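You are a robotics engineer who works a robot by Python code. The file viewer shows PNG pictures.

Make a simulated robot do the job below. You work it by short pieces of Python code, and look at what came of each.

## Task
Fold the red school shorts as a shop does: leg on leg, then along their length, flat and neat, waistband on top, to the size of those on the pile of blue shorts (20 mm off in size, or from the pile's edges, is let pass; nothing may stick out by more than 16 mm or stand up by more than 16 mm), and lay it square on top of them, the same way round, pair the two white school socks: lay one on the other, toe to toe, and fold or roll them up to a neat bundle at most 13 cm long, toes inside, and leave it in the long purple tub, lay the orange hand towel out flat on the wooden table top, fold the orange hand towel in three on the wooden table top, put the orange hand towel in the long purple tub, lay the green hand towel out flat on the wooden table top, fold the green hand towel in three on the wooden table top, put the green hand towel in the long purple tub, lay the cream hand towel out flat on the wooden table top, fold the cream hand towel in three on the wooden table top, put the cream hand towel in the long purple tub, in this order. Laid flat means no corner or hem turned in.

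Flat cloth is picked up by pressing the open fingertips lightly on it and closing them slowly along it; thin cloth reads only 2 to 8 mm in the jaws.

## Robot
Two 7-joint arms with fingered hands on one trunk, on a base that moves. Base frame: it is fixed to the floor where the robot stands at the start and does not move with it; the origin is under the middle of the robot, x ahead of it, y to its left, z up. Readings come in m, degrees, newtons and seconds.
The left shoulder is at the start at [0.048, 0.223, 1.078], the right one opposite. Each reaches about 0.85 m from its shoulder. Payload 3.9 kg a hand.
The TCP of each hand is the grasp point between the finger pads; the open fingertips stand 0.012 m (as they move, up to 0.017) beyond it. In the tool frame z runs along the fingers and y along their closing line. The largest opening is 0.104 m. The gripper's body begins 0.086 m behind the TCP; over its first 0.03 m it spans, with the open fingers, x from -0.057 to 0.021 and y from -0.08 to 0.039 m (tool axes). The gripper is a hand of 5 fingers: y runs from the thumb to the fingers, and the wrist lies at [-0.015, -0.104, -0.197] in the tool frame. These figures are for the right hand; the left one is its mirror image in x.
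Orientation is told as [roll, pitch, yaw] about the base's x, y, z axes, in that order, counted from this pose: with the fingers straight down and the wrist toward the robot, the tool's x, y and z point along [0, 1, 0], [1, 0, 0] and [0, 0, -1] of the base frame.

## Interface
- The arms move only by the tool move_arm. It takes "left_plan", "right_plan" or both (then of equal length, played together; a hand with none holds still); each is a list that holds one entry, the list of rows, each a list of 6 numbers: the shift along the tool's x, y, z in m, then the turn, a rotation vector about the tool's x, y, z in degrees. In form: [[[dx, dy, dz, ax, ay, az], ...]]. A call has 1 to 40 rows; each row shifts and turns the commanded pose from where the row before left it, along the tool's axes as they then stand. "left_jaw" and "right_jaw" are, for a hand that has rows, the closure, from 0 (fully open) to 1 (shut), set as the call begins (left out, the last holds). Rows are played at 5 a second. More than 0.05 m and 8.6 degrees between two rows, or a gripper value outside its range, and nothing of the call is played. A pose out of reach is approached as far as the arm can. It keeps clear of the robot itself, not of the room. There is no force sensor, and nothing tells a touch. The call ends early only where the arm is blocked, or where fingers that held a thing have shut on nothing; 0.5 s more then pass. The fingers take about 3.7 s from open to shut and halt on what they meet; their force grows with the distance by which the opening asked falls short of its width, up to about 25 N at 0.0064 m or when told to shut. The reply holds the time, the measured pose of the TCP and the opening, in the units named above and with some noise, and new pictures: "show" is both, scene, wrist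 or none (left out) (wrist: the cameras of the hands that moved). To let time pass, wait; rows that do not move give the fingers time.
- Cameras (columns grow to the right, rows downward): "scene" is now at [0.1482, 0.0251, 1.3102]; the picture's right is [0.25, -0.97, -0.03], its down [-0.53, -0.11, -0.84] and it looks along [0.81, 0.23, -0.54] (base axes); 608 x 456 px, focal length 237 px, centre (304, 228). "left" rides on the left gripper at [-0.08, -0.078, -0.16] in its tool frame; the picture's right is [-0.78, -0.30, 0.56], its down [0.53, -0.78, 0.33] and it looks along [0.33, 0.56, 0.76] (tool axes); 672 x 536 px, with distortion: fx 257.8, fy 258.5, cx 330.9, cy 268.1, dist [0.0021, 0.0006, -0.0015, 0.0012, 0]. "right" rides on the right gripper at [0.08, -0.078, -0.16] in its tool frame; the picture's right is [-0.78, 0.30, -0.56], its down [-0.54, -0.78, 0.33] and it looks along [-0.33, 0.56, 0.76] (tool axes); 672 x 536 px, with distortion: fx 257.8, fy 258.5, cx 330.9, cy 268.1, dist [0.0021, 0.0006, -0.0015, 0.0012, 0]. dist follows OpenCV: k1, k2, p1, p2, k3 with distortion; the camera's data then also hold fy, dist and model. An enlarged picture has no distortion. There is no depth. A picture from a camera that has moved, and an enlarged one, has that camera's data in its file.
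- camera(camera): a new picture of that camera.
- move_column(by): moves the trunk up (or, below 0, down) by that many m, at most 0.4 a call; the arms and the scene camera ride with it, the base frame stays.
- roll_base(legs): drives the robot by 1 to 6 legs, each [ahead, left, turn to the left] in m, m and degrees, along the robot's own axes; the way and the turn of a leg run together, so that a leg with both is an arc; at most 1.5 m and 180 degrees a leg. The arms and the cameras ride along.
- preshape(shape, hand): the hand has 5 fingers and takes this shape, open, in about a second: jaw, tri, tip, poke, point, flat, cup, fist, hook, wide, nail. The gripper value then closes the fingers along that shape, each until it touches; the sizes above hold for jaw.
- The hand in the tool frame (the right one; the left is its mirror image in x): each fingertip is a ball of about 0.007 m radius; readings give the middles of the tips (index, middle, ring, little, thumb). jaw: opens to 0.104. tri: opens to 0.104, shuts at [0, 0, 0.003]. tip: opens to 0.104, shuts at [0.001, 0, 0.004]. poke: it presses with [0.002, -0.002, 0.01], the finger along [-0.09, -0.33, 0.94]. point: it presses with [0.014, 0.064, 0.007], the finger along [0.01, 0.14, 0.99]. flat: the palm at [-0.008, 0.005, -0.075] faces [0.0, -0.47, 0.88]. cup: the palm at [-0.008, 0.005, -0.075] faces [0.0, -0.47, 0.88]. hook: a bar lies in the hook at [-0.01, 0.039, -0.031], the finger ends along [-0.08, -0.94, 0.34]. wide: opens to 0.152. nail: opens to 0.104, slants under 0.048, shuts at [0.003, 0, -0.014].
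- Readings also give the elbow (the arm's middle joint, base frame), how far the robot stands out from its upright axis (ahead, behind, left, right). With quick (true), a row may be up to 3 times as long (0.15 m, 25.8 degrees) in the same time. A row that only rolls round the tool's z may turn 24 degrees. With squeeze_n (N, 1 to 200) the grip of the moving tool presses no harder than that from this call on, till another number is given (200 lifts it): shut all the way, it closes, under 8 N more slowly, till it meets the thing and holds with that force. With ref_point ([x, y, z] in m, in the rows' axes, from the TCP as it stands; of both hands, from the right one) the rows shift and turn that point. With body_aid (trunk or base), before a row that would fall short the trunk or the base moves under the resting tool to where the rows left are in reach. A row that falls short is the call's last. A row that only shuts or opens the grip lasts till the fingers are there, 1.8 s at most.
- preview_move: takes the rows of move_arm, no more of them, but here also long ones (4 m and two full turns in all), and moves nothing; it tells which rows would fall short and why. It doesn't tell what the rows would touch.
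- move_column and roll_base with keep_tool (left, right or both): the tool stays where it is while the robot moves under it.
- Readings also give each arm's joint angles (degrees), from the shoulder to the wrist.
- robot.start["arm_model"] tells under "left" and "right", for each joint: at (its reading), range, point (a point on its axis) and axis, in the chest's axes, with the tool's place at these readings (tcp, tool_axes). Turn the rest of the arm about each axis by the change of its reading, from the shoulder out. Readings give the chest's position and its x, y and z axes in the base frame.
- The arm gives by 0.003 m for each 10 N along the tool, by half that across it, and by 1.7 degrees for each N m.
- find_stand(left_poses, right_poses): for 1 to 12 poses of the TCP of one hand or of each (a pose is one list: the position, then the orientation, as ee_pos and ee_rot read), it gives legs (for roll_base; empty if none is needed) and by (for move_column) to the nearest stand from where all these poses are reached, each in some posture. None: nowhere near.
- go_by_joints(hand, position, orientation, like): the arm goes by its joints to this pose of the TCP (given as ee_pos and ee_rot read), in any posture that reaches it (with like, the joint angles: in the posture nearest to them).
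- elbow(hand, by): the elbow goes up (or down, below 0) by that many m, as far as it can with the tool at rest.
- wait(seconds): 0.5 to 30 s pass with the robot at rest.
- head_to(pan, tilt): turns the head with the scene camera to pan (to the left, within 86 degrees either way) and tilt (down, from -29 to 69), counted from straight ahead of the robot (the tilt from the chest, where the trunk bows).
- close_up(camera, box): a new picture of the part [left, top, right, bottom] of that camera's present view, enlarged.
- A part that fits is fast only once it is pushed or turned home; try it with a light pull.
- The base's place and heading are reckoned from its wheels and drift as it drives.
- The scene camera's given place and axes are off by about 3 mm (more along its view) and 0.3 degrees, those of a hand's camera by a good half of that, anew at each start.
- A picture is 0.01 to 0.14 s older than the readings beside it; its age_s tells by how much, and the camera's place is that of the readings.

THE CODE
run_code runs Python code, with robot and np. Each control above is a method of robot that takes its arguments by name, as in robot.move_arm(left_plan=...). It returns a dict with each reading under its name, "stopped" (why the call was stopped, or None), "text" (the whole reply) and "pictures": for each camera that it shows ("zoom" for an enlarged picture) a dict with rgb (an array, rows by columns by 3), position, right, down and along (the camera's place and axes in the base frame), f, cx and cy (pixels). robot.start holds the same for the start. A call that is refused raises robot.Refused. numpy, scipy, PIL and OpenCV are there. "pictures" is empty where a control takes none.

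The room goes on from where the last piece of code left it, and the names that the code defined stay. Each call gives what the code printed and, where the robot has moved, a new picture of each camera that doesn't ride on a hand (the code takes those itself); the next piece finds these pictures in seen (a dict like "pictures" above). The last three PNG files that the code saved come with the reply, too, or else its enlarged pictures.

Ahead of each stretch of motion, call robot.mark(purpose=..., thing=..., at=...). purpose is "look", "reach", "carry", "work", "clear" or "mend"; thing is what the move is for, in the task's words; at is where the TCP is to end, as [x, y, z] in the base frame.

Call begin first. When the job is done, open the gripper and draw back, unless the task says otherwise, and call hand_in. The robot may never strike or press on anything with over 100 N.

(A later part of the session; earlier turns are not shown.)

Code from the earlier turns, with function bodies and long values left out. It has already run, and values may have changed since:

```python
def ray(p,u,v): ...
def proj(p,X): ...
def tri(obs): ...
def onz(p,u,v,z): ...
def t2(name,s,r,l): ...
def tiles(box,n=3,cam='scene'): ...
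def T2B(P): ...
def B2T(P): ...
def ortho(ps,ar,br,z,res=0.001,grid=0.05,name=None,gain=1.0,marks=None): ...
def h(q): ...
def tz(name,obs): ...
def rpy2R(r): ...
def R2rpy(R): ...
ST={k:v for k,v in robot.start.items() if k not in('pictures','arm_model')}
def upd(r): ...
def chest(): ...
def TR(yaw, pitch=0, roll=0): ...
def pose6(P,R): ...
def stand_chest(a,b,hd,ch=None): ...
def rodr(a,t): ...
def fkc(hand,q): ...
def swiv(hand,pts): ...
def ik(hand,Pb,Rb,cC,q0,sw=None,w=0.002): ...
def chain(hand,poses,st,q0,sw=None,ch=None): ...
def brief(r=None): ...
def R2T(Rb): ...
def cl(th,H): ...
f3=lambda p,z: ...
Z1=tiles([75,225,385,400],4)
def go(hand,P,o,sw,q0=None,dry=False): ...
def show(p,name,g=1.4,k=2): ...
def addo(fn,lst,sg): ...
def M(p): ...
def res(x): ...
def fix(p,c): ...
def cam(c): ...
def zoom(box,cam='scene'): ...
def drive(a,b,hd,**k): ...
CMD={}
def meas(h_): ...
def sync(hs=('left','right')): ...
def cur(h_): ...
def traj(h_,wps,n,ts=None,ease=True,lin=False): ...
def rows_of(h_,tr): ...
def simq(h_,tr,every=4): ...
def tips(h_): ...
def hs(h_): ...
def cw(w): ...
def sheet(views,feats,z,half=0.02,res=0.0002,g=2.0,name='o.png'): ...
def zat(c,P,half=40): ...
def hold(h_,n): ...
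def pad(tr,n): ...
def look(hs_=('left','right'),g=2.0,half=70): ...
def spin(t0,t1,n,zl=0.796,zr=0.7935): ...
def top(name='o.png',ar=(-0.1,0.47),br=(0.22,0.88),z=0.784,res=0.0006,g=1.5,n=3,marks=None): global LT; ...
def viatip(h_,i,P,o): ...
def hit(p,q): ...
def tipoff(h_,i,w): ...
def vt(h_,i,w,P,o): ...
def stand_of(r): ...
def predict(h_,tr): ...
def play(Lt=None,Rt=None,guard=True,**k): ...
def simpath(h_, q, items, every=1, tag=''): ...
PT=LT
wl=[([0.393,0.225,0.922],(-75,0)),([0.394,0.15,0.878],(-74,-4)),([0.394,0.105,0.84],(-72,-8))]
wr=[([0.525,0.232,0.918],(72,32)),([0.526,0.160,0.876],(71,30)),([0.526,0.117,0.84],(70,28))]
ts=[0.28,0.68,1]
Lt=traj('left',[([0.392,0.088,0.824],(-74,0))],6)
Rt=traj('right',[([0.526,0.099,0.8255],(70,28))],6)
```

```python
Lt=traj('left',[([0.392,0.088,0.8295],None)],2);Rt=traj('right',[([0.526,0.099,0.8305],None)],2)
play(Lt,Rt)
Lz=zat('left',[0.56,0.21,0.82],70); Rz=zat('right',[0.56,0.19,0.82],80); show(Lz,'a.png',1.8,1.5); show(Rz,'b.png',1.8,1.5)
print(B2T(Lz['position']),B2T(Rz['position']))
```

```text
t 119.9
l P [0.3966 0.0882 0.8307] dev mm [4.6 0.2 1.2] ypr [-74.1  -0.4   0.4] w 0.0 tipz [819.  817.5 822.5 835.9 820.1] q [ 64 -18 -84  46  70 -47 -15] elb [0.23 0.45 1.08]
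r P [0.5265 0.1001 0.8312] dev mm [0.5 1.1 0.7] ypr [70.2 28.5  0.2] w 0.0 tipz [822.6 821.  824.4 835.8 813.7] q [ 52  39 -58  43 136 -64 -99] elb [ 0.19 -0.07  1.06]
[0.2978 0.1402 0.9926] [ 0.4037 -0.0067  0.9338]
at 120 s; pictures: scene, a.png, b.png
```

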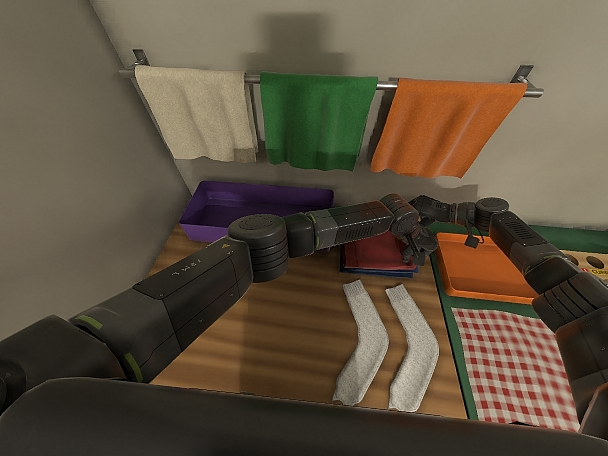

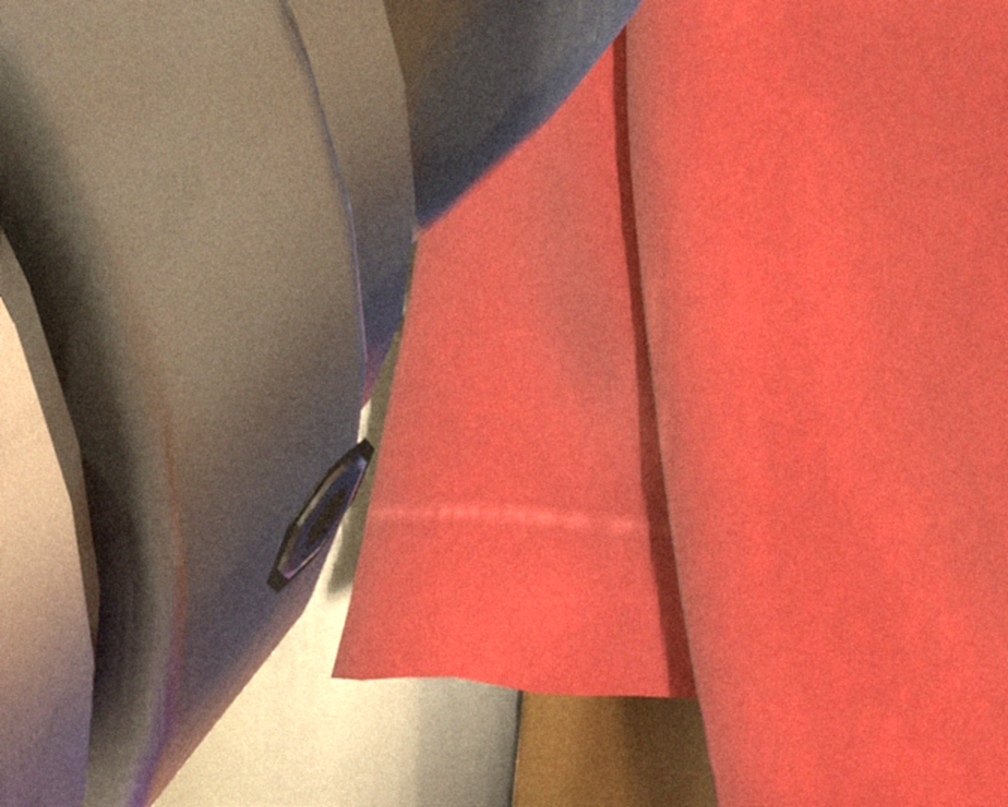

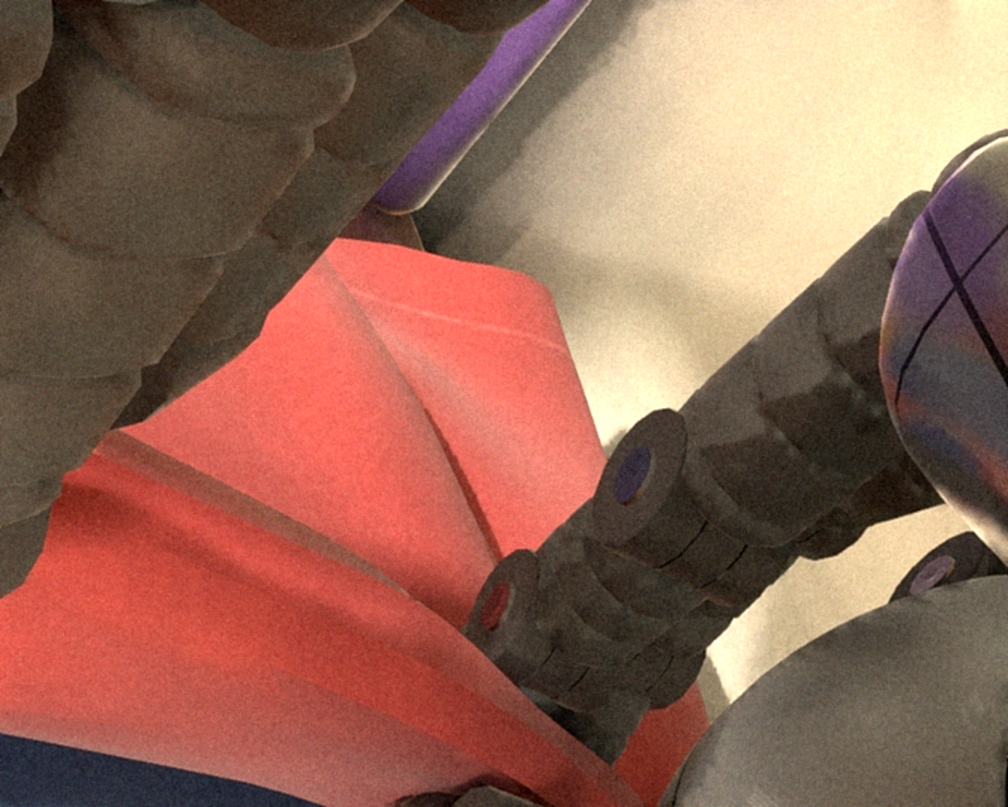

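```python
def t3(name,obs):
    X,e=tri([(p,(q[0]+.5)/k-.5,(q[1]+.5)/k-.5) for p,q,k in obs]); print(name,B2T(X),e); return B2T(X)
t3('corner',[(Lz,(332,677),1.5),(Rz,(551,292),1.5)]); t3('stitch',[(Lz,(366,513),1.5),(Rz,(569,350),1.5)])
# blue corners: rays of the earlier map (z=.801) and of the first map (Z1, z=.778)
def rr(p,P): o=p['position']; d=T2B(P)-o; return B2T(o),B2T(o+d)-B2T(o)
def two(r1,r2):
    A=np.zeros((3,3));b=np.zeros(3)
    for o,d in(r1,r2): d=d/np.linalg.norm(d);Q=np.eye(3)-np.outer(d,d);A+=Q;b+=Q@o
    return np.linalg.solve(A,b)
Z1f=fix(Z1[0],'scene')
for nm,p1,p2 in [('wb far',(0.4993,0.276),(0.5315,0.2745)),('hem top',(0.5762,0.2185),(0.609,0.2135)),('hem low',(0.5897,0.2055),(0.621,0.1995)),('fold far',(0.577,0.069),(0.611,0.060))]:
    r1=rr(PT[0],[*p1,0.801]); print(nm,two(r1,rr(Z1f,[*p2,0.778])), 'at .811',r1[0]+r1[1]*(0.811-r1[0][2])/r1[1][2],'at .797',r1[0]+r1[1]*(0.797-r1[0][2])/r1[1][2])
```

```text
corner [0.578  0.2249 0.8269] [0.0013, 0.0013]
stitch [0.5789 0.2102 0.825 ] [0.0013, 0.0013]
wb far [0.5066 0.273  0.7942] at .811 [0.4915 0.2772 0.811 ] at .797 [0.5024 0.2755 0.797 ]
hem top [0.5889 0.2139 0.7895] at .811 [0.5672 0.2206 0.811 ] at .797 [0.5798 0.2177 0.797 ]
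hem low [0.605  0.2002 0.7867] at .811 [0.5805 0.2078 0.811 ] at .797 [0.5934 0.2046 0.797 ]
fold far [0.5869 0.0631 0.7923] at .811 [0.568  0.0735 0.811 ] at .797 [0.5806 0.0672 0.797 ]
at 120 s; pictures: none, as the robot has not moved
```

```python
robot.mark(purpose='clear',thing='red school shorts',at=list(T2B([0.38,0.06,0.88])))
Lt=traj('left',[([0.395,0.066,0.834],(-74,6))],9,ease=False)
Rt=traj('right',[([0.519,0.080,0.842],(70,28))],9,ease=False)
play(Lt,Rt,lj=cw(0.045),rj=cw(0.04))
look(half=150)
Lt=traj('left',[([0.39,0.062,0.86],(-72,8)),([0.30,0.10,0.93],(-55,10))],12,ts=[0.35,1])
Rt=traj('right',[([0.505,0.04,0.848],(68,28)),([0.46,0.0,0.89],(60,25)),([0.36,-0.04,0.93],(45,15))],12,ts=[0.35,0.62,1])
play(Lt,Rt)
top(ar=(0.30,0.65),br=(0.0,0.40),z=0.815,res=0.0004,n=5,g=1.8); show(cam('right'),'b.png',1.8,2)
```

```text
t 123.3
l P [0.3964 0.0647 0.8332] dev mm [ 1.4 -1.3 -0.8] ypr [-74.    5.7  -0.1] w 0.0446 tipz [825.2 824.5 830.  841.5 820.1] q [ 62 -19 -82  46  70 -41 -17] elb [0.22 0.45 1.07]
r P [0.5205 0.0806 0.8418] dev mm [ 1.5  0.6 -0.2] ypr [70.1 28.1  0. ] w 0.0405 tipz [844.7 843.9 848.  860.  817.7] q [ 51  42 -57  46 136 -65 -97] elb [ 0.18 -0.08  1.06]
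t 127.3
l P [0.3008 0.1001 0.9289] dev mm [ 0.8  0.1 -1.1] ypr [-54.8  10.   -0.1] w 0.0453 tipz [923.1 922.5 928.  939.5 913.7] q [ 65  -5 -87  96  32 -63  47] elb [0.25 0.53 1.08]
r P [ 0.3607 -0.0398  0.9302] dev mm [0.7 0.2 0.2] ypr [45.1 15.1  0.3] w 0.0405 tipz [927.  926.3 930.3 942.8 912.6] q [ 32  93 -56 104 141 -28 -70] elb [-0.01 -0.21  1.22]
at 127 s; pictures: scene, a.png, o.png, b.png
```

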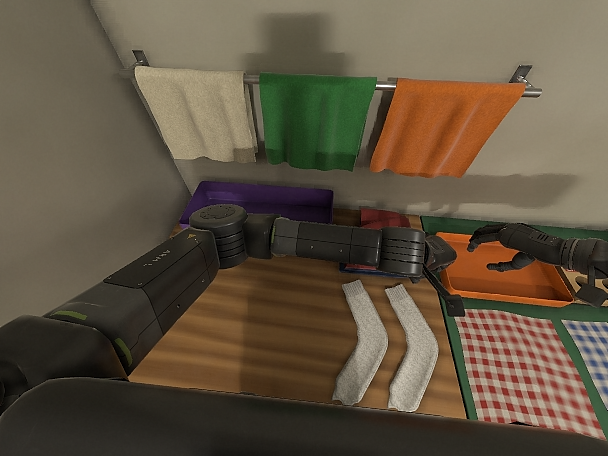

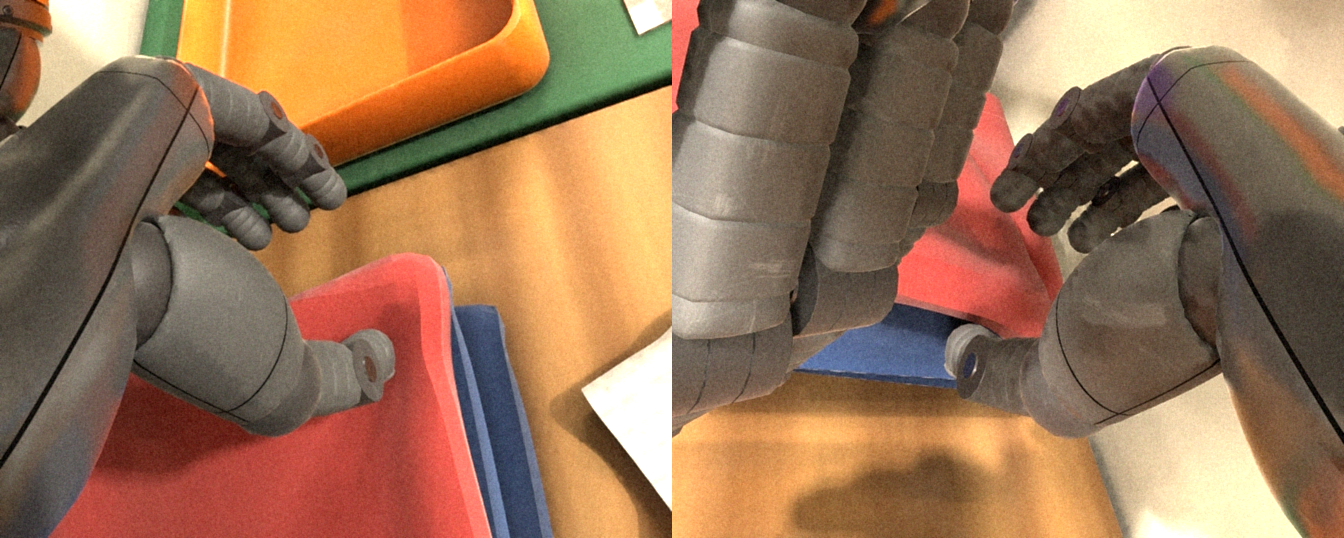

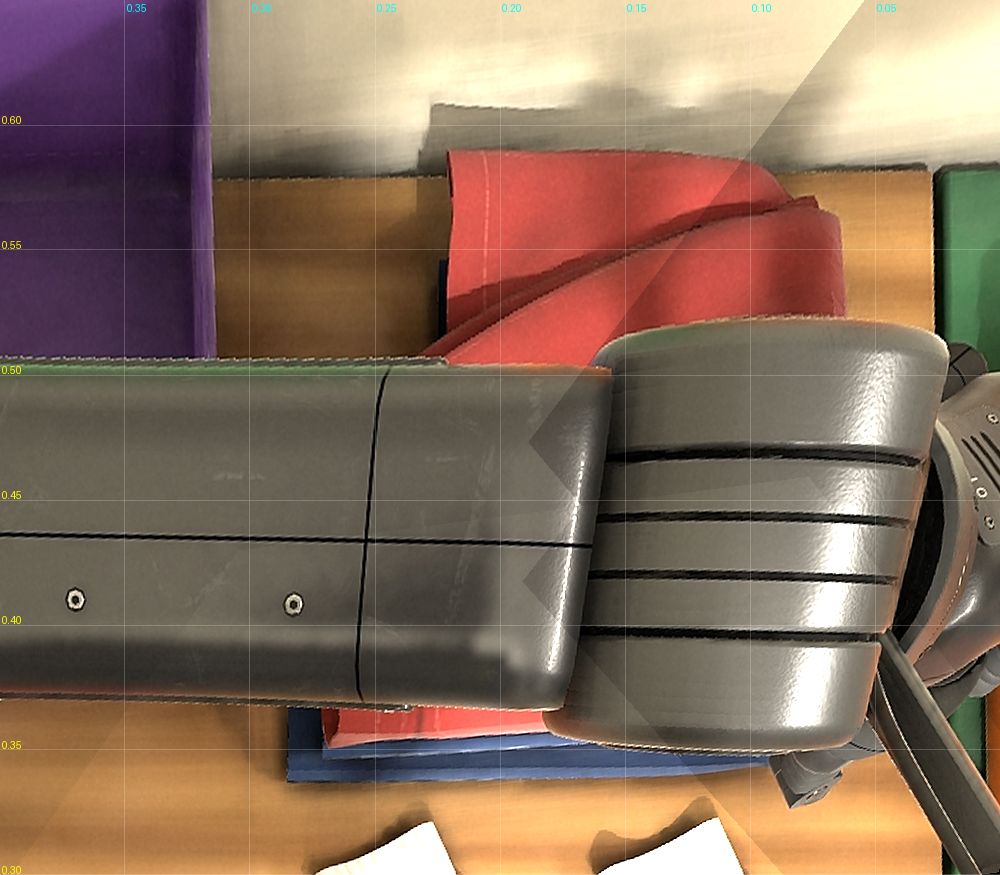

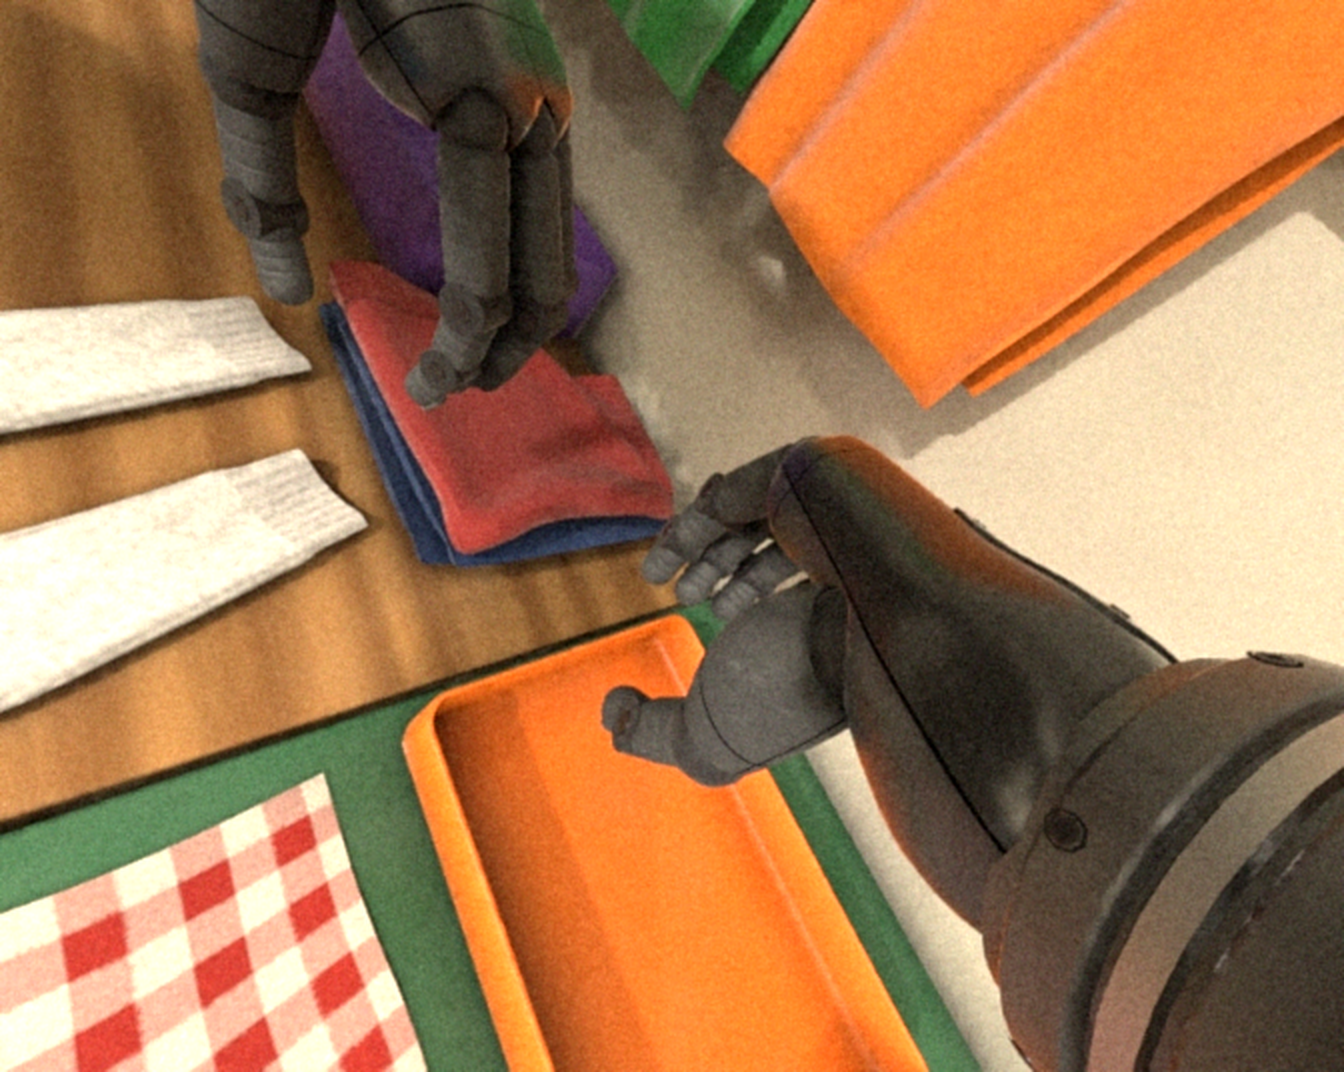

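```python
Rz=zat('right',[0.46,0.15,0.82],125); show(Rz,'b.png',1.9,2)
robot.mark(purpose='clear',thing='red school shorts',at=list(T2B([0.23,0.27,0.92])))
Lt=traj('left',[([0.23,0.27,0.92],(-40,10))],8)
print([np.round(x[2][3],2) for x in predict('left',Lt)[::3]])
play(Lt,None)
top(ar=(0.30,0.65),br=(0.0,0.40),z=0.822,res=0.0004,n=5,g=1.8); Lz=zat('left',[0.46,0.17,0.82],150); show(Lz,'a.png',1.9,2)
```

```text
[array([0.25, 0.53, 1.07]), array([0.24, 0.59, 1.05]), array([0.22, 0.65, 1.04])]
t 130.1
l P [0.231 0.269 0.919] dev mm [ 1. -1. -1.] ypr [-40.1  10.   -0. ] w 0.0453 tipz [913.2 912.6 918.1 929.6 903.8] q [ 57  18 -91 133  15 -84  66] elb [0.21 0.66 1.04]
at 130 s; pictures: scene, b.png, o.png, a.png
```

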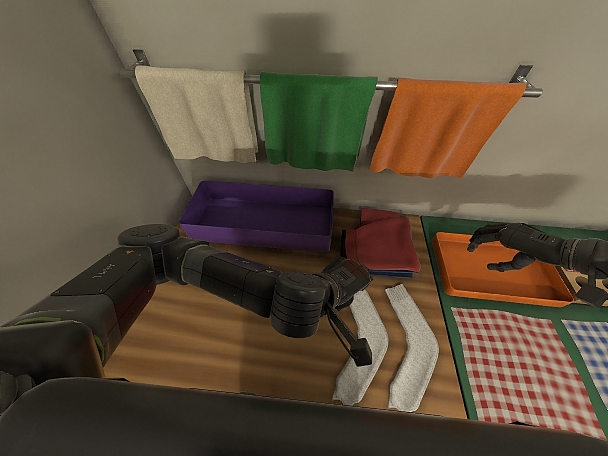

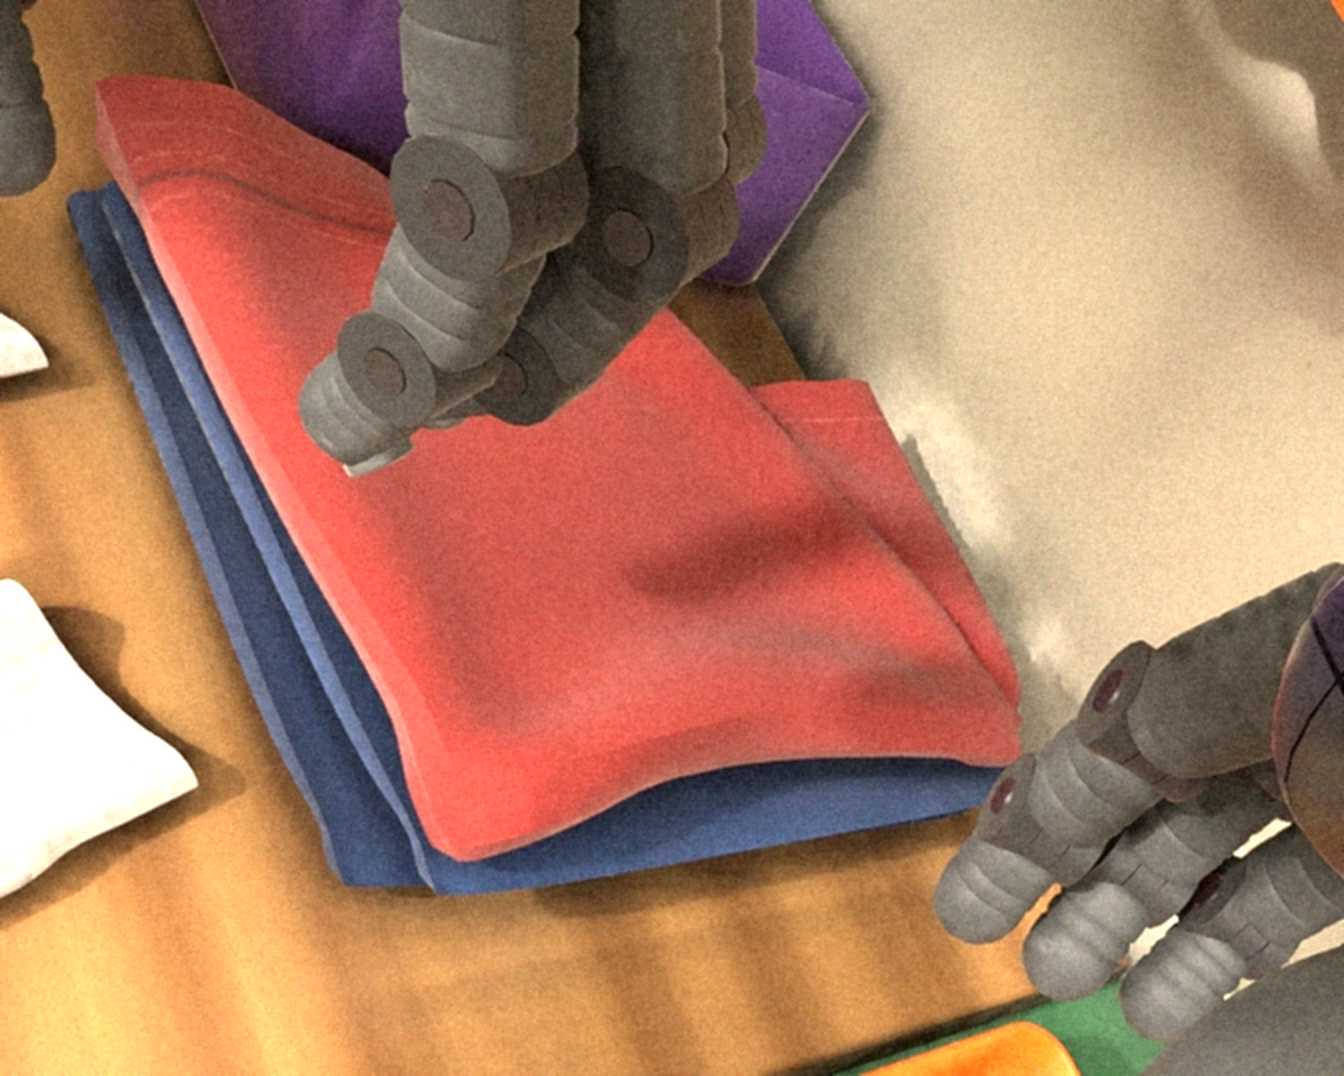

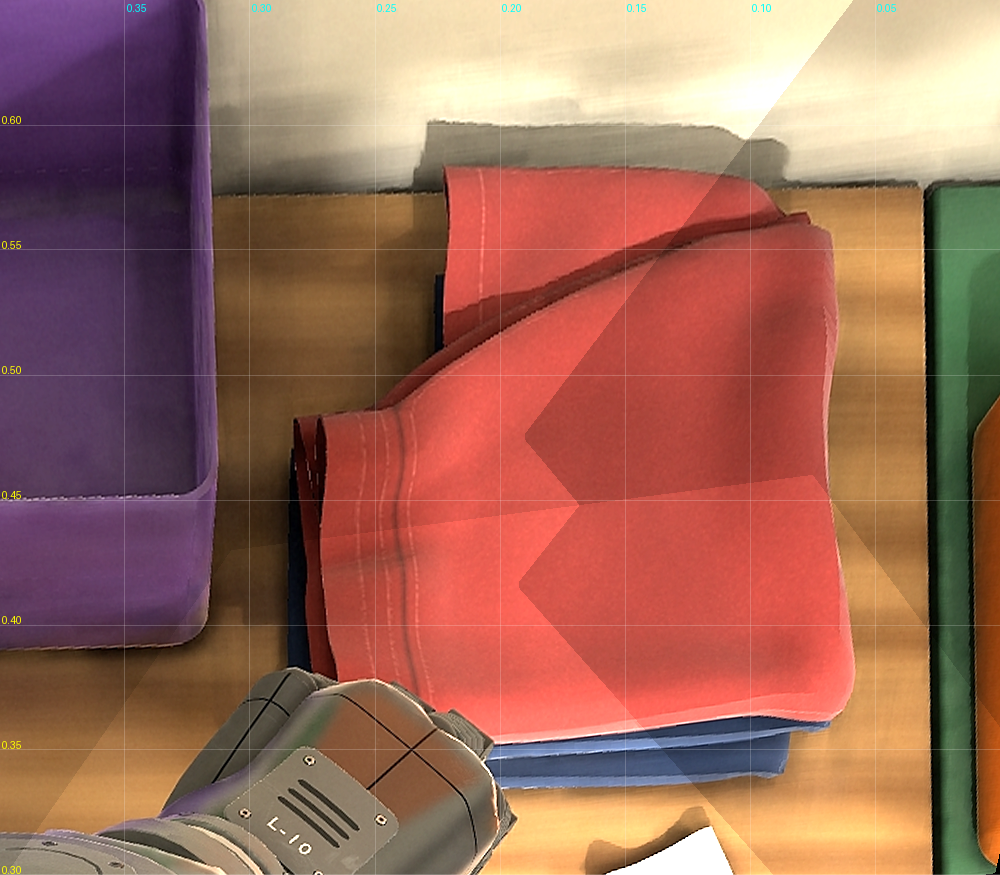

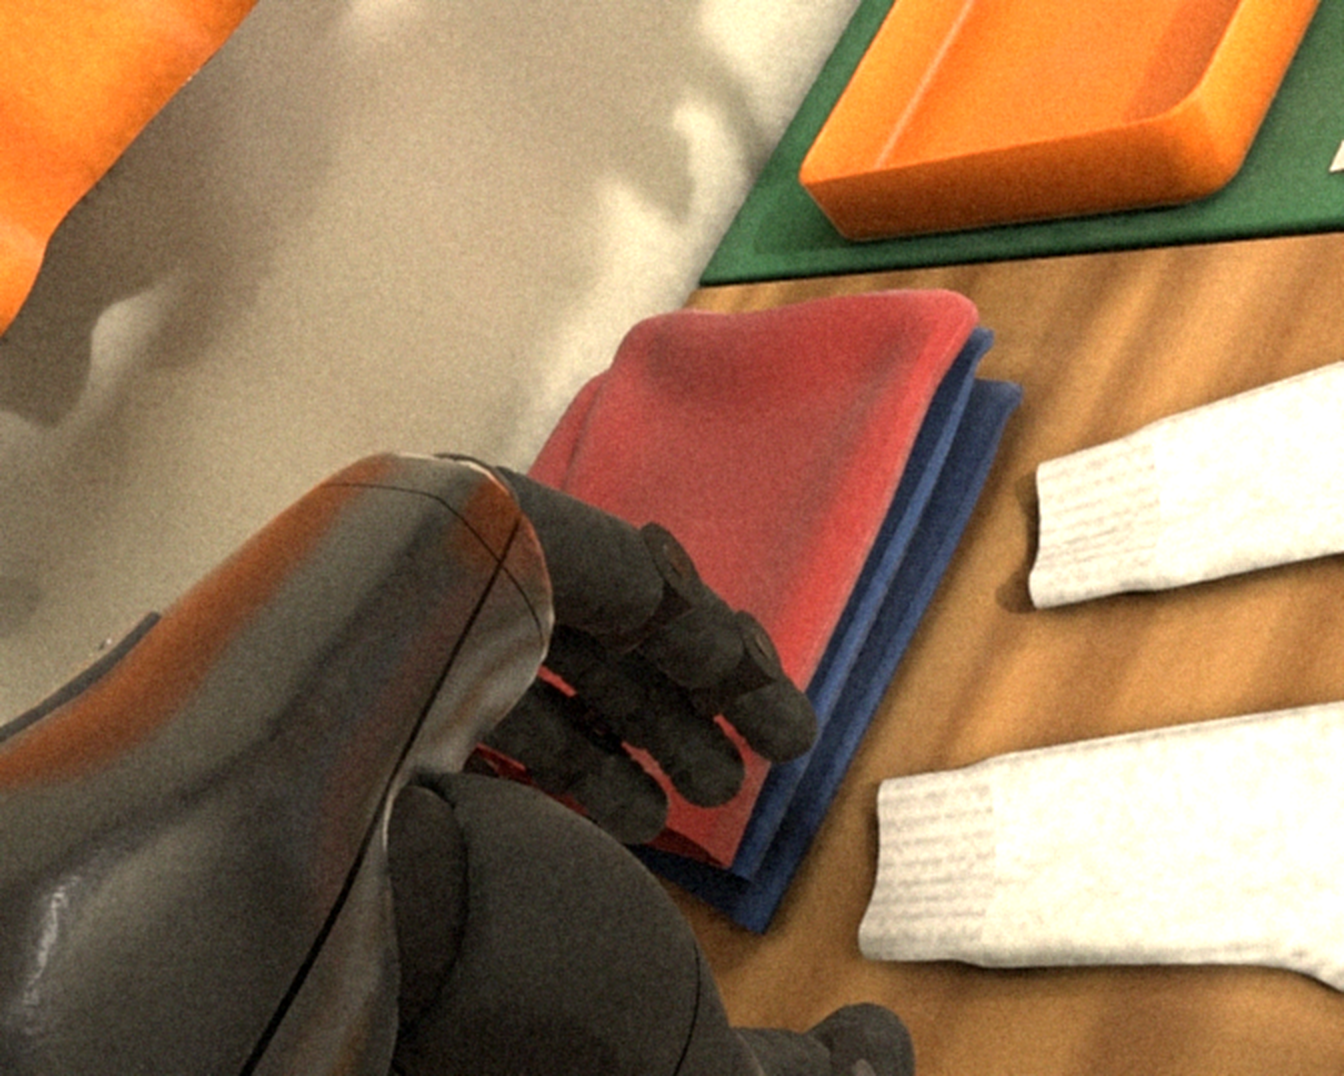

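```python
Rz=zat('right',[0.46,0.16,0.82],115); show(Rz,'b.png',1.9,2)
Rz2=zat('right',[0.42,0.25,0.83],56); show(Rz2,'a.png',2.0,2)
Sz=zat('scene',[0.46,0.17,0.82],51); show(Sz,'o.png',1.9,2)
print(B2T(Rz['position']),B2T(Lz['position']))
```

```text
[ 0.2233 -0.065   1.0628] [0.0997 0.2761 1.0651]
at 130 s; pictures: b.png, a.png, o.png
```

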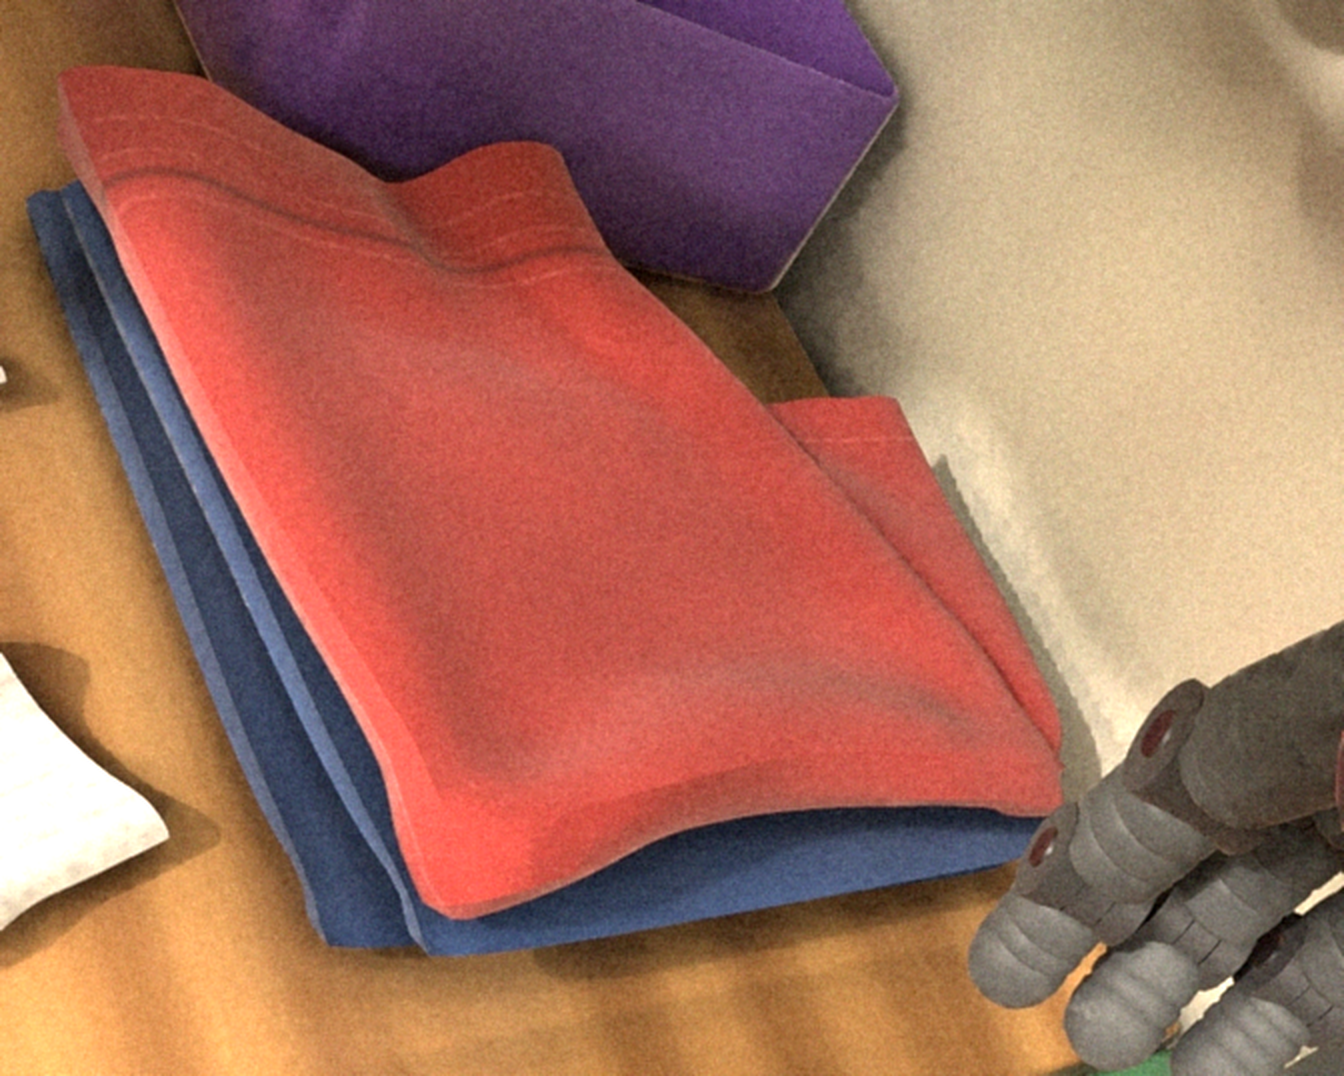

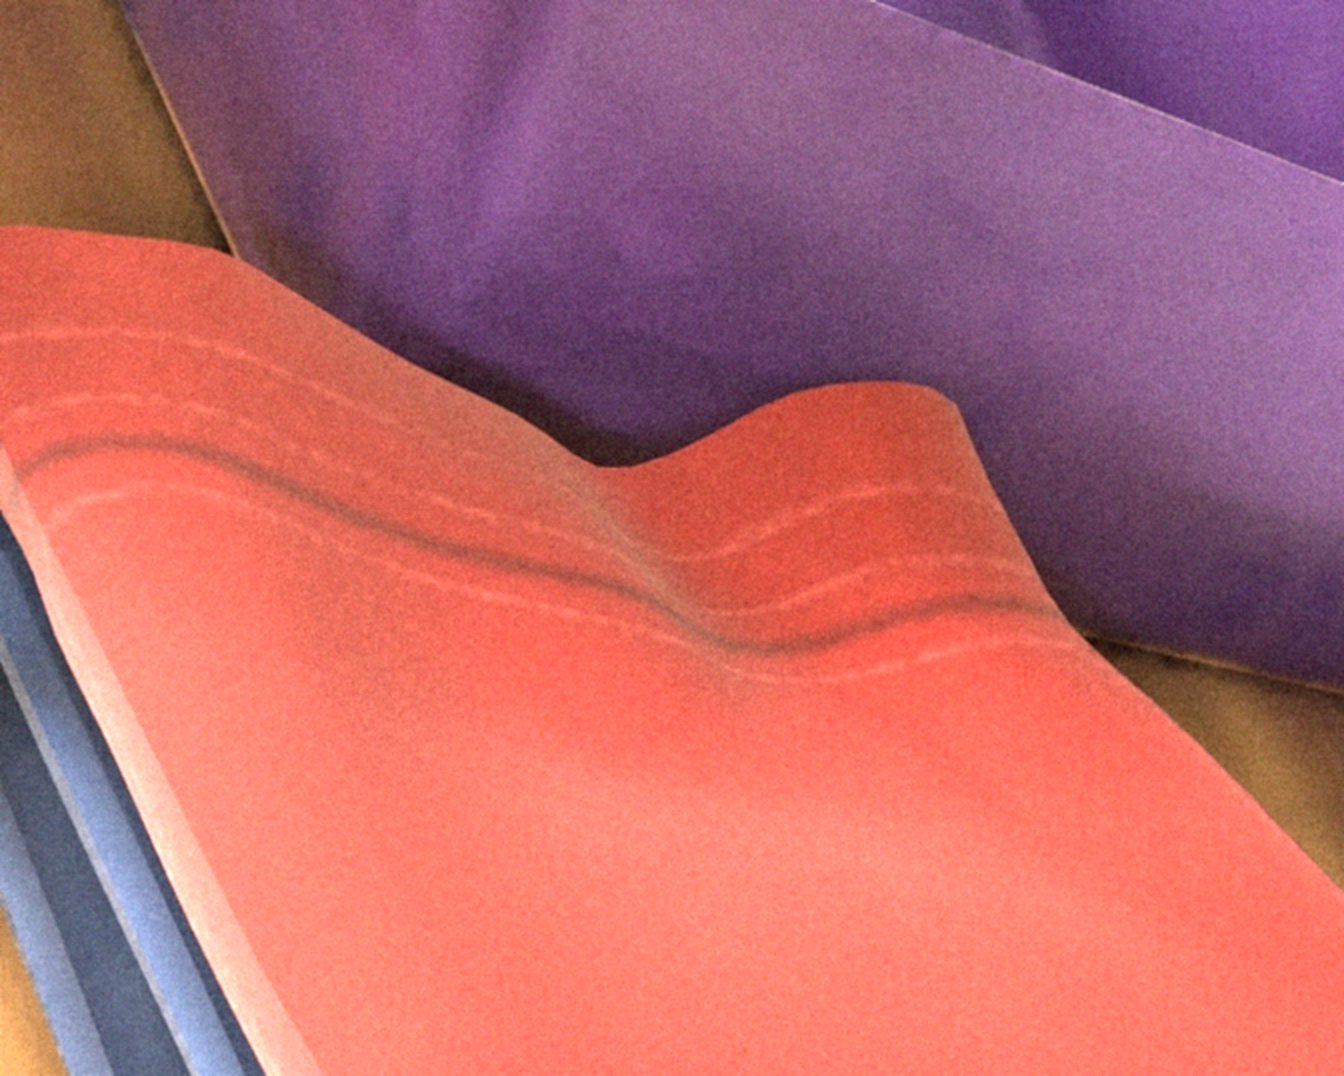

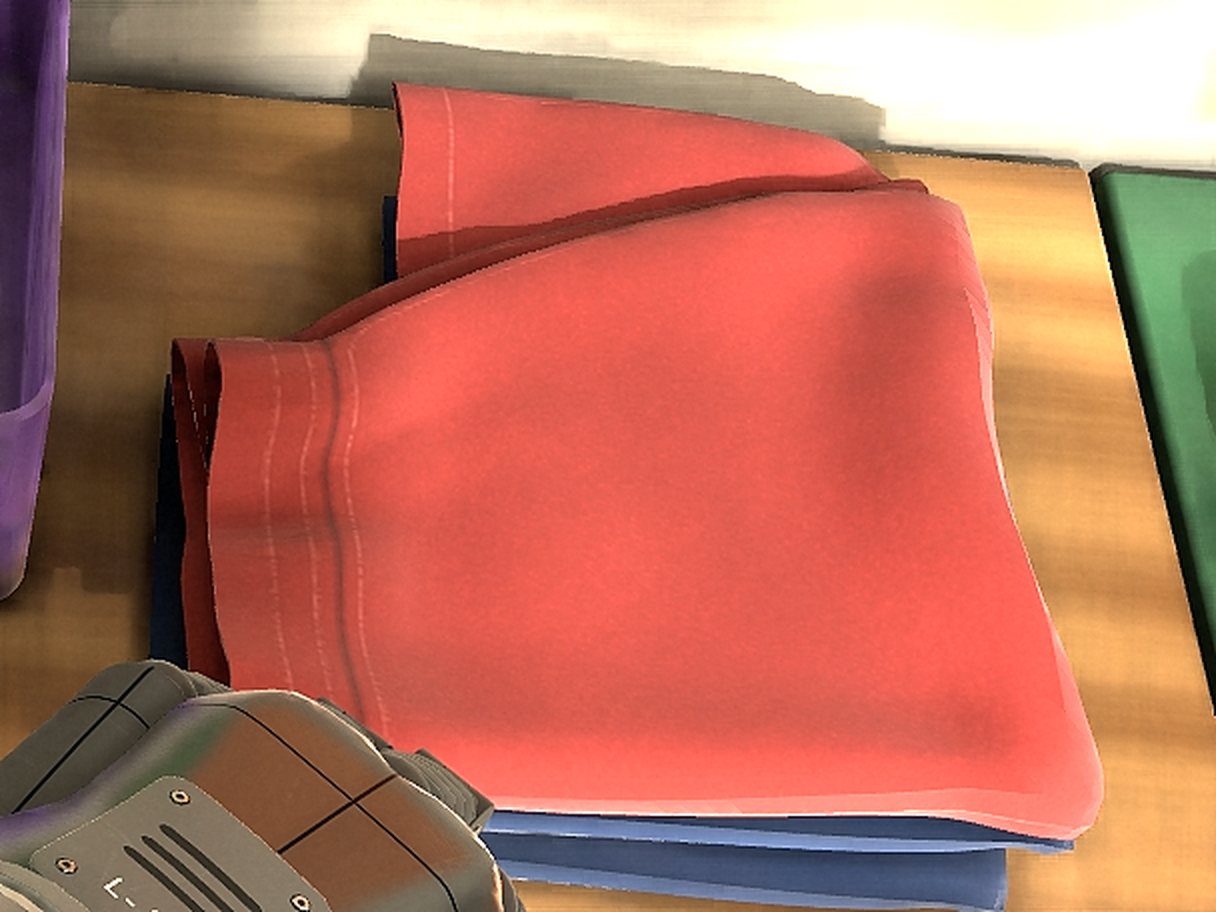

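```python
def curve3(pa,ca,pb,cb,k=2):
    # ca: points in picture a; cb: polyline in picture b
    cb=np.array(cb,float); t=np.linspace(0,len(cb)-1,400); poly=np.array([np.interp(t,np.arange(len(cb)),cb[:,j]) for j in (0,1)]).T; out=[]
    for q in ca:
        o,d=ray(pa,(q[0]+.5)/k-.5,(q[1]+.5)/k-.5); zs=np.arange(0.77,0.89,0.0002); X=o+d*((zs-o[2])/d[2])[:,None]
        uv=(proj(pb,X)+.5)*k-.5; D=np.linalg.norm(uv[:,None]-poly[None],axis=2).min(1); i=D.argmin(); print('  ',B2T(X[i]),'%.1f'%D[i]); out.append(B2T(X[i]))
    return out
print('top edge'); curve3(Rz,[(130,67),(205,78),(280,122),(345,157),(395,183),(440,168),(490,145),(530,141),(558,152)],Sz,[(213,338),(222,350),(221,385),(213,440),(208,490),(210,540),(217,600),(227,650),(232,690),(238,740),(242,780)])
print('seam'); curve3(Rz,[(150,171),(200,177),(260,205),(320,228),(400,243),(450,270),(500,265),(560,249),(600,250)],Sz,[(329,338),(338,380),(335,420),(328,470),(331,510),(340,560),(342,620),(350,680),(360,720),(365,760)])
tz('hem corner',[(Rz,(895,398)),(Sz,(397,83))]);tz('wb far corner',[(Rz,(560,153)),(Sz,(213,339))])
tz('fold near',[(Rz,(460,918)),(Sz,(1085,832)),(Lz,(977,318))]); tz('fold far',[(Rz,(1058,806)),(Sz,(962,212))])
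tz('blue fold near',[(Rz,(432,955)),(Sz,(1073,847)),(Lz,(993,336))]);tz('blue low fold near',[(Rz,(332,945)),(Lz,(1021,390))])
tz('wb near',[(Rz,(58,80)),(Lz,(732,868))]); tz('blue wb near',[(Rz,(66,190)),(Lz,(750,881))]);tz('blue low wb near',[(Rz,(28,200)),(Lz,(765,932))])
print('fold silhouette'); curve3(Lz,[(930,290),(860,293),(800,305),(740,315),(680,310),(640,322)],Rz,[(470,880),(520,850),(600,800),(700,765),(800,758),(900,757),(980,770),(1050,785)]);
```

```text
top edge
   [0.3556 0.2651 0.8382] 0.6
   [0.3712 0.2673 0.8392] 0.6
   [0.3903 0.2689 0.8322] 0.6
   [0.4083 0.2704 0.8264] 0.3
   [0.4229 0.2711 0.8222] 0.3
   [0.4331 0.2726 0.829 ] 0.6
   [0.4427 0.2727 0.8396] 0.6
   [0.4518 0.272  0.8446] 0.4
   [0.4605 0.2721 0.8438] 0.7
seam
   [0.3527 0.2352 0.8356] 4.4
   [0.3627 0.2363 0.8362] 0.6
   [0.377  0.2376 0.8316] 0.3
   [0.3918 0.2385 0.8284] 0.5
   [0.4114 0.2395 0.8286] 0.2
   [0.4265 0.2399 0.8236] 0.5
   [0.4398 0.2421 0.8268] 0.6
   [0.4528 0.2419 0.8362] 0.3
   [0.4636 0.242  0.8388] 0.5
hem corner [0.5753 0.2235 0.8263] [0.0028, 0.0028]
wb far corner [0.4649 0.2746 0.8431] [0.0021, 0.0021]
fold near [0.371  0.0619 0.8132] [0.0009, 0.0021, 0.0029]
fold far [0.5516 0.069  0.8228] [0.0018, 0.0018]
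blue fold near [0.3711 0.0606 0.8019] [0.0026, 0.0016, 0.0031]
blue low fold near [0.3604 0.0738 0.7865] [0.003, 0.003]
wb near [0.3446 0.2716 0.8242] [0.0018, 0.0018]
blue wb near [0.354  0.2711 0.7997] [0.0022, 0.0022]
blue low wb near [0.3516 0.2828 0.7853] [0.0022, 0.0022]
fold silhouette
   [0.3808 0.0667 0.8324] 0.7
   [0.4048 0.0732 0.84  ] 0.5
   [0.4336 0.0774 0.84  ] 0.6
   [0.4708 0.0787 0.8372] 0.6
   [0.5186 0.0727 0.8348] 0.4
   [0.55   0.0757 0.8316] 25.7
at 130 s; pictures: none, as the robot has not moved
```

```python
robot.mark(purpose='work',thing='red school shorts',at=list(T2B([0.40,0.255,0.79])))
upd(robot.preshape(shape='flat',hand='left')); upd(robot.preshape(shape='flat',hand='right'))
nrm=np.array([0,-0.47,0.883])
for h_,sx in(('left',-1),('right',1)):
    F=np.array(ST[h_+'_fingertips']); pal=np.array([-0.008*sx,0.005,-0.075]); print(F,(F-pal)@nrm+0.007)
def palm(h_,P,o):
    o=list(o)+[0]*(3-len(o)); sx=1 if h_=='right' else -1
    return B2T(T2B(P)-TR(*o)@np.array([-0.008*sx,0.005,-0.075])),tuple(o)
sync(); brief()
```

```text
[[-0.0119  0.0959 -0.025 ]
 [ 0.0109  0.1058 -0.0207]
 [ 0.0337  0.0978 -0.0241]
 [ 0.0548  0.0754 -0.0367]
 [-0.0407  0.0564 -0.0474]] [0.0084 0.0076 0.0083 0.0077 0.0072]
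[[ 0.0109  0.0917 -0.0201]
 [-0.0113  0.0995 -0.0121]
 [-0.032   0.0903 -0.0161]
 [-0.0545  0.0706 -0.0322]
 [ 0.0464  0.0542 -0.0463]] [0.0147 0.0181 0.0189 0.014  0.0092]
l P [0.2308 0.2691 0.9189] ypr [-40.1  10.   -0. ] w 0.0 q [ 57  18 -91 133  15 -83  66] elb [0.214 0.659 1.039]
r P [ 0.3605 -0.0397  0.9305] ypr [45.1 15.2  0.2] w 0.0959 q [ 32  93 -56 104 141 -29 -70] elb [-0.006 -0.21   1.222]
base [-0.0499  0.3387] 2.4 chest [-0.0773  0.3359  1.2155] pitch 0.9 out [0.49, 0.35, 0.37, 0.61] [-0.33, 0.061]
at 132 s; pictures: scene
```

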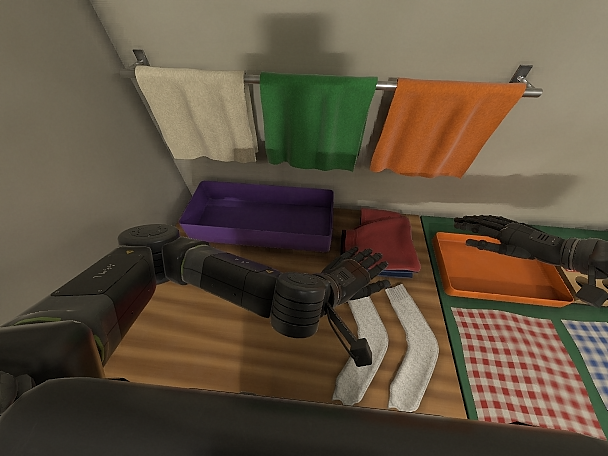

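```python
robot.mark(purpose='work',thing='red school shorts',at=list(T2B(palm('left',[0.365,0.253,0.82],(-6,31))[0])))
Lt=traj('left',[palm('left',[0.345,0.256,0.895],(-12,28)),palm('left',[0.365,0.253,0.86],(-6,31)),palm('left',[0.365,0.253,0.828],(-6,31))],14,ts=[0.55,0.78,1])
play(Lt,None,dry=True)
```

```text
left max step 0.027 m 5.1 deg
every row is in reach
  l 3 [ 51  16 -93 118  -5 -79  75] e 0.000 elb [0.2  0.64 1.01] wr [0.16 0.34 1.03]
  l 7 [ 45   7 -94  95 -23 -78  89] e 0.000 elb [0.18 0.59 0.98] wr [0.2  0.29 0.94]
  l 11 [ 42   3 -95  82 -29 -75  97] e 0.000 elb [0.17 0.57 0.97] wr [0.21 0.28 0.89]
  l 13 [ 41   3 -96  79 -30 -73  99] e 0.000 elb [0.16 0.56 0.96] wr [0.21 0.28 0.88]
at 132 s; pictures: scene
```

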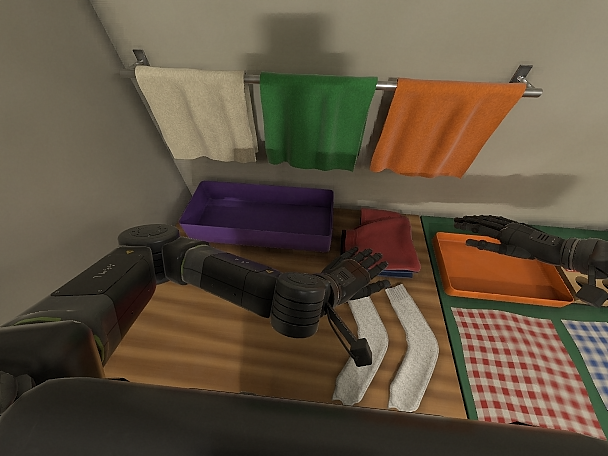

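```python
play(Lt,None)
d=meas('left')[0][2]-CMD['left'][0][2]
if d<0.003:
    play(pad(traj('left',[palm('left',[0.365,0.253,0.828-(0.005 if d<0.001 else 0.003)],(-6,31))],2),5),None)
show(zat('right',[0.43,0.22,0.82],100),'a.png',1.9,1.5)
```

```text
t 135.1
l P [0.3981 0.2427 0.7612] dev mm [-0.3  1.3  0.1] ypr [-6.  31.2  0.1] w 0.0 tipz [825.2 826.7 825.5 821.1 823.9] q [ 41   3 -96  80 -30 -74  98] elb [0.16 0.57 0.96]
t 136.6
l P [0.3985 0.2431 0.7582] dev mm [0.2 1.7 2.1] ypr [-5.7 31.1 -0.3] w 0.0 tipz [822.2 823.5 822.3 817.7 821.4] q [ 40   3 -95  79 -30 -73  99] elb [0.16 0.57 0.96]
at 137 s; pictures: scene, a.png
```

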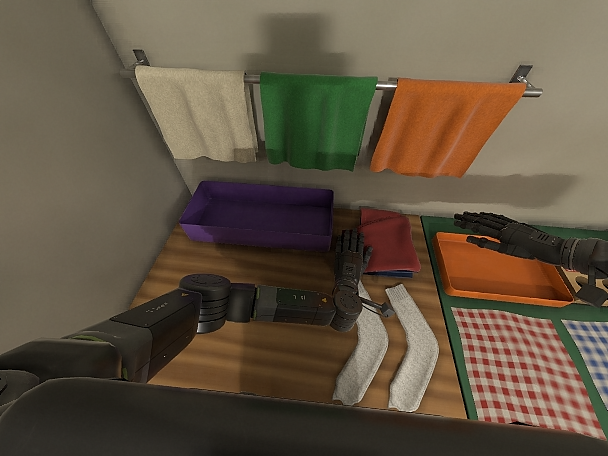

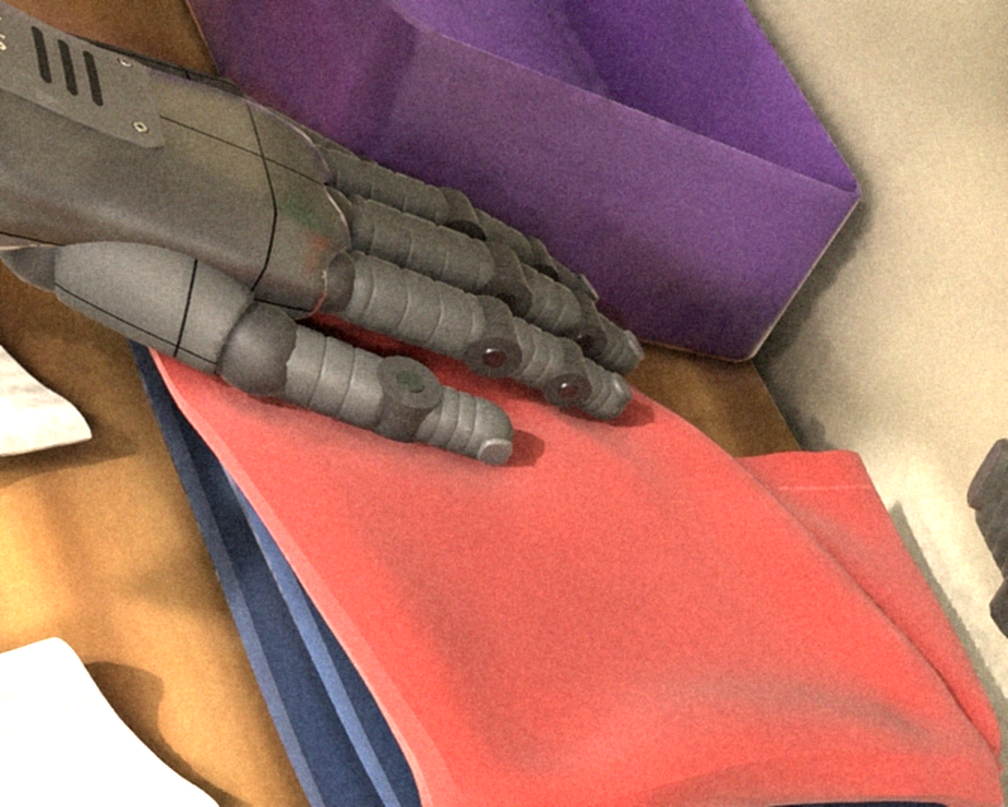

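```python
play(pad(traj('left',[palm('left',[0.365,0.253,0.8215],(-6,28))],3),8),None)
robot.mark(purpose='clear',thing='red school shorts',at=list(T2B(palm('left',[0.24,0.36,0.93],(-15,25))[0])))
play(traj('left',[palm('left',[0.362,0.255,0.87],(-6,29)),palm('left',[0.25,0.36,0.93],(-15,25))],12,ts=[0.35,1]),None)
Rz=zat('right',[0.46,0.16,0.82],115); show(Rz,'b.png',1.9,2)
Sz=zat('scene',[0.46,0.17,0.82],51); show(Sz,'o.png',1.9,2)
```

```text
t 138.7
l P [0.3947 0.2421 0.7565] dev mm [-0.1  0.2  3.6] ypr [-5.4 28.4 -0.5] w 0.0 tipz [817.2 817.9 816.5 814.1 818.5] q [ 40   3 -94  80 -27 -73  97] elb [0.16 0.57 0.96]
t 141.8
l P [0.273  0.3456 0.8601] dev mm [-1.2  0.4  0.2] ypr [-14.6  25.1   0.1] w 0.0 tipz [916.4 916.7 914.7 918.4 919.3] q [ 43  28 -98 129 -24 -88  85] elb [0.14 0.71 0.99]
at 142 s; pictures: scene, b.png, o.png
```

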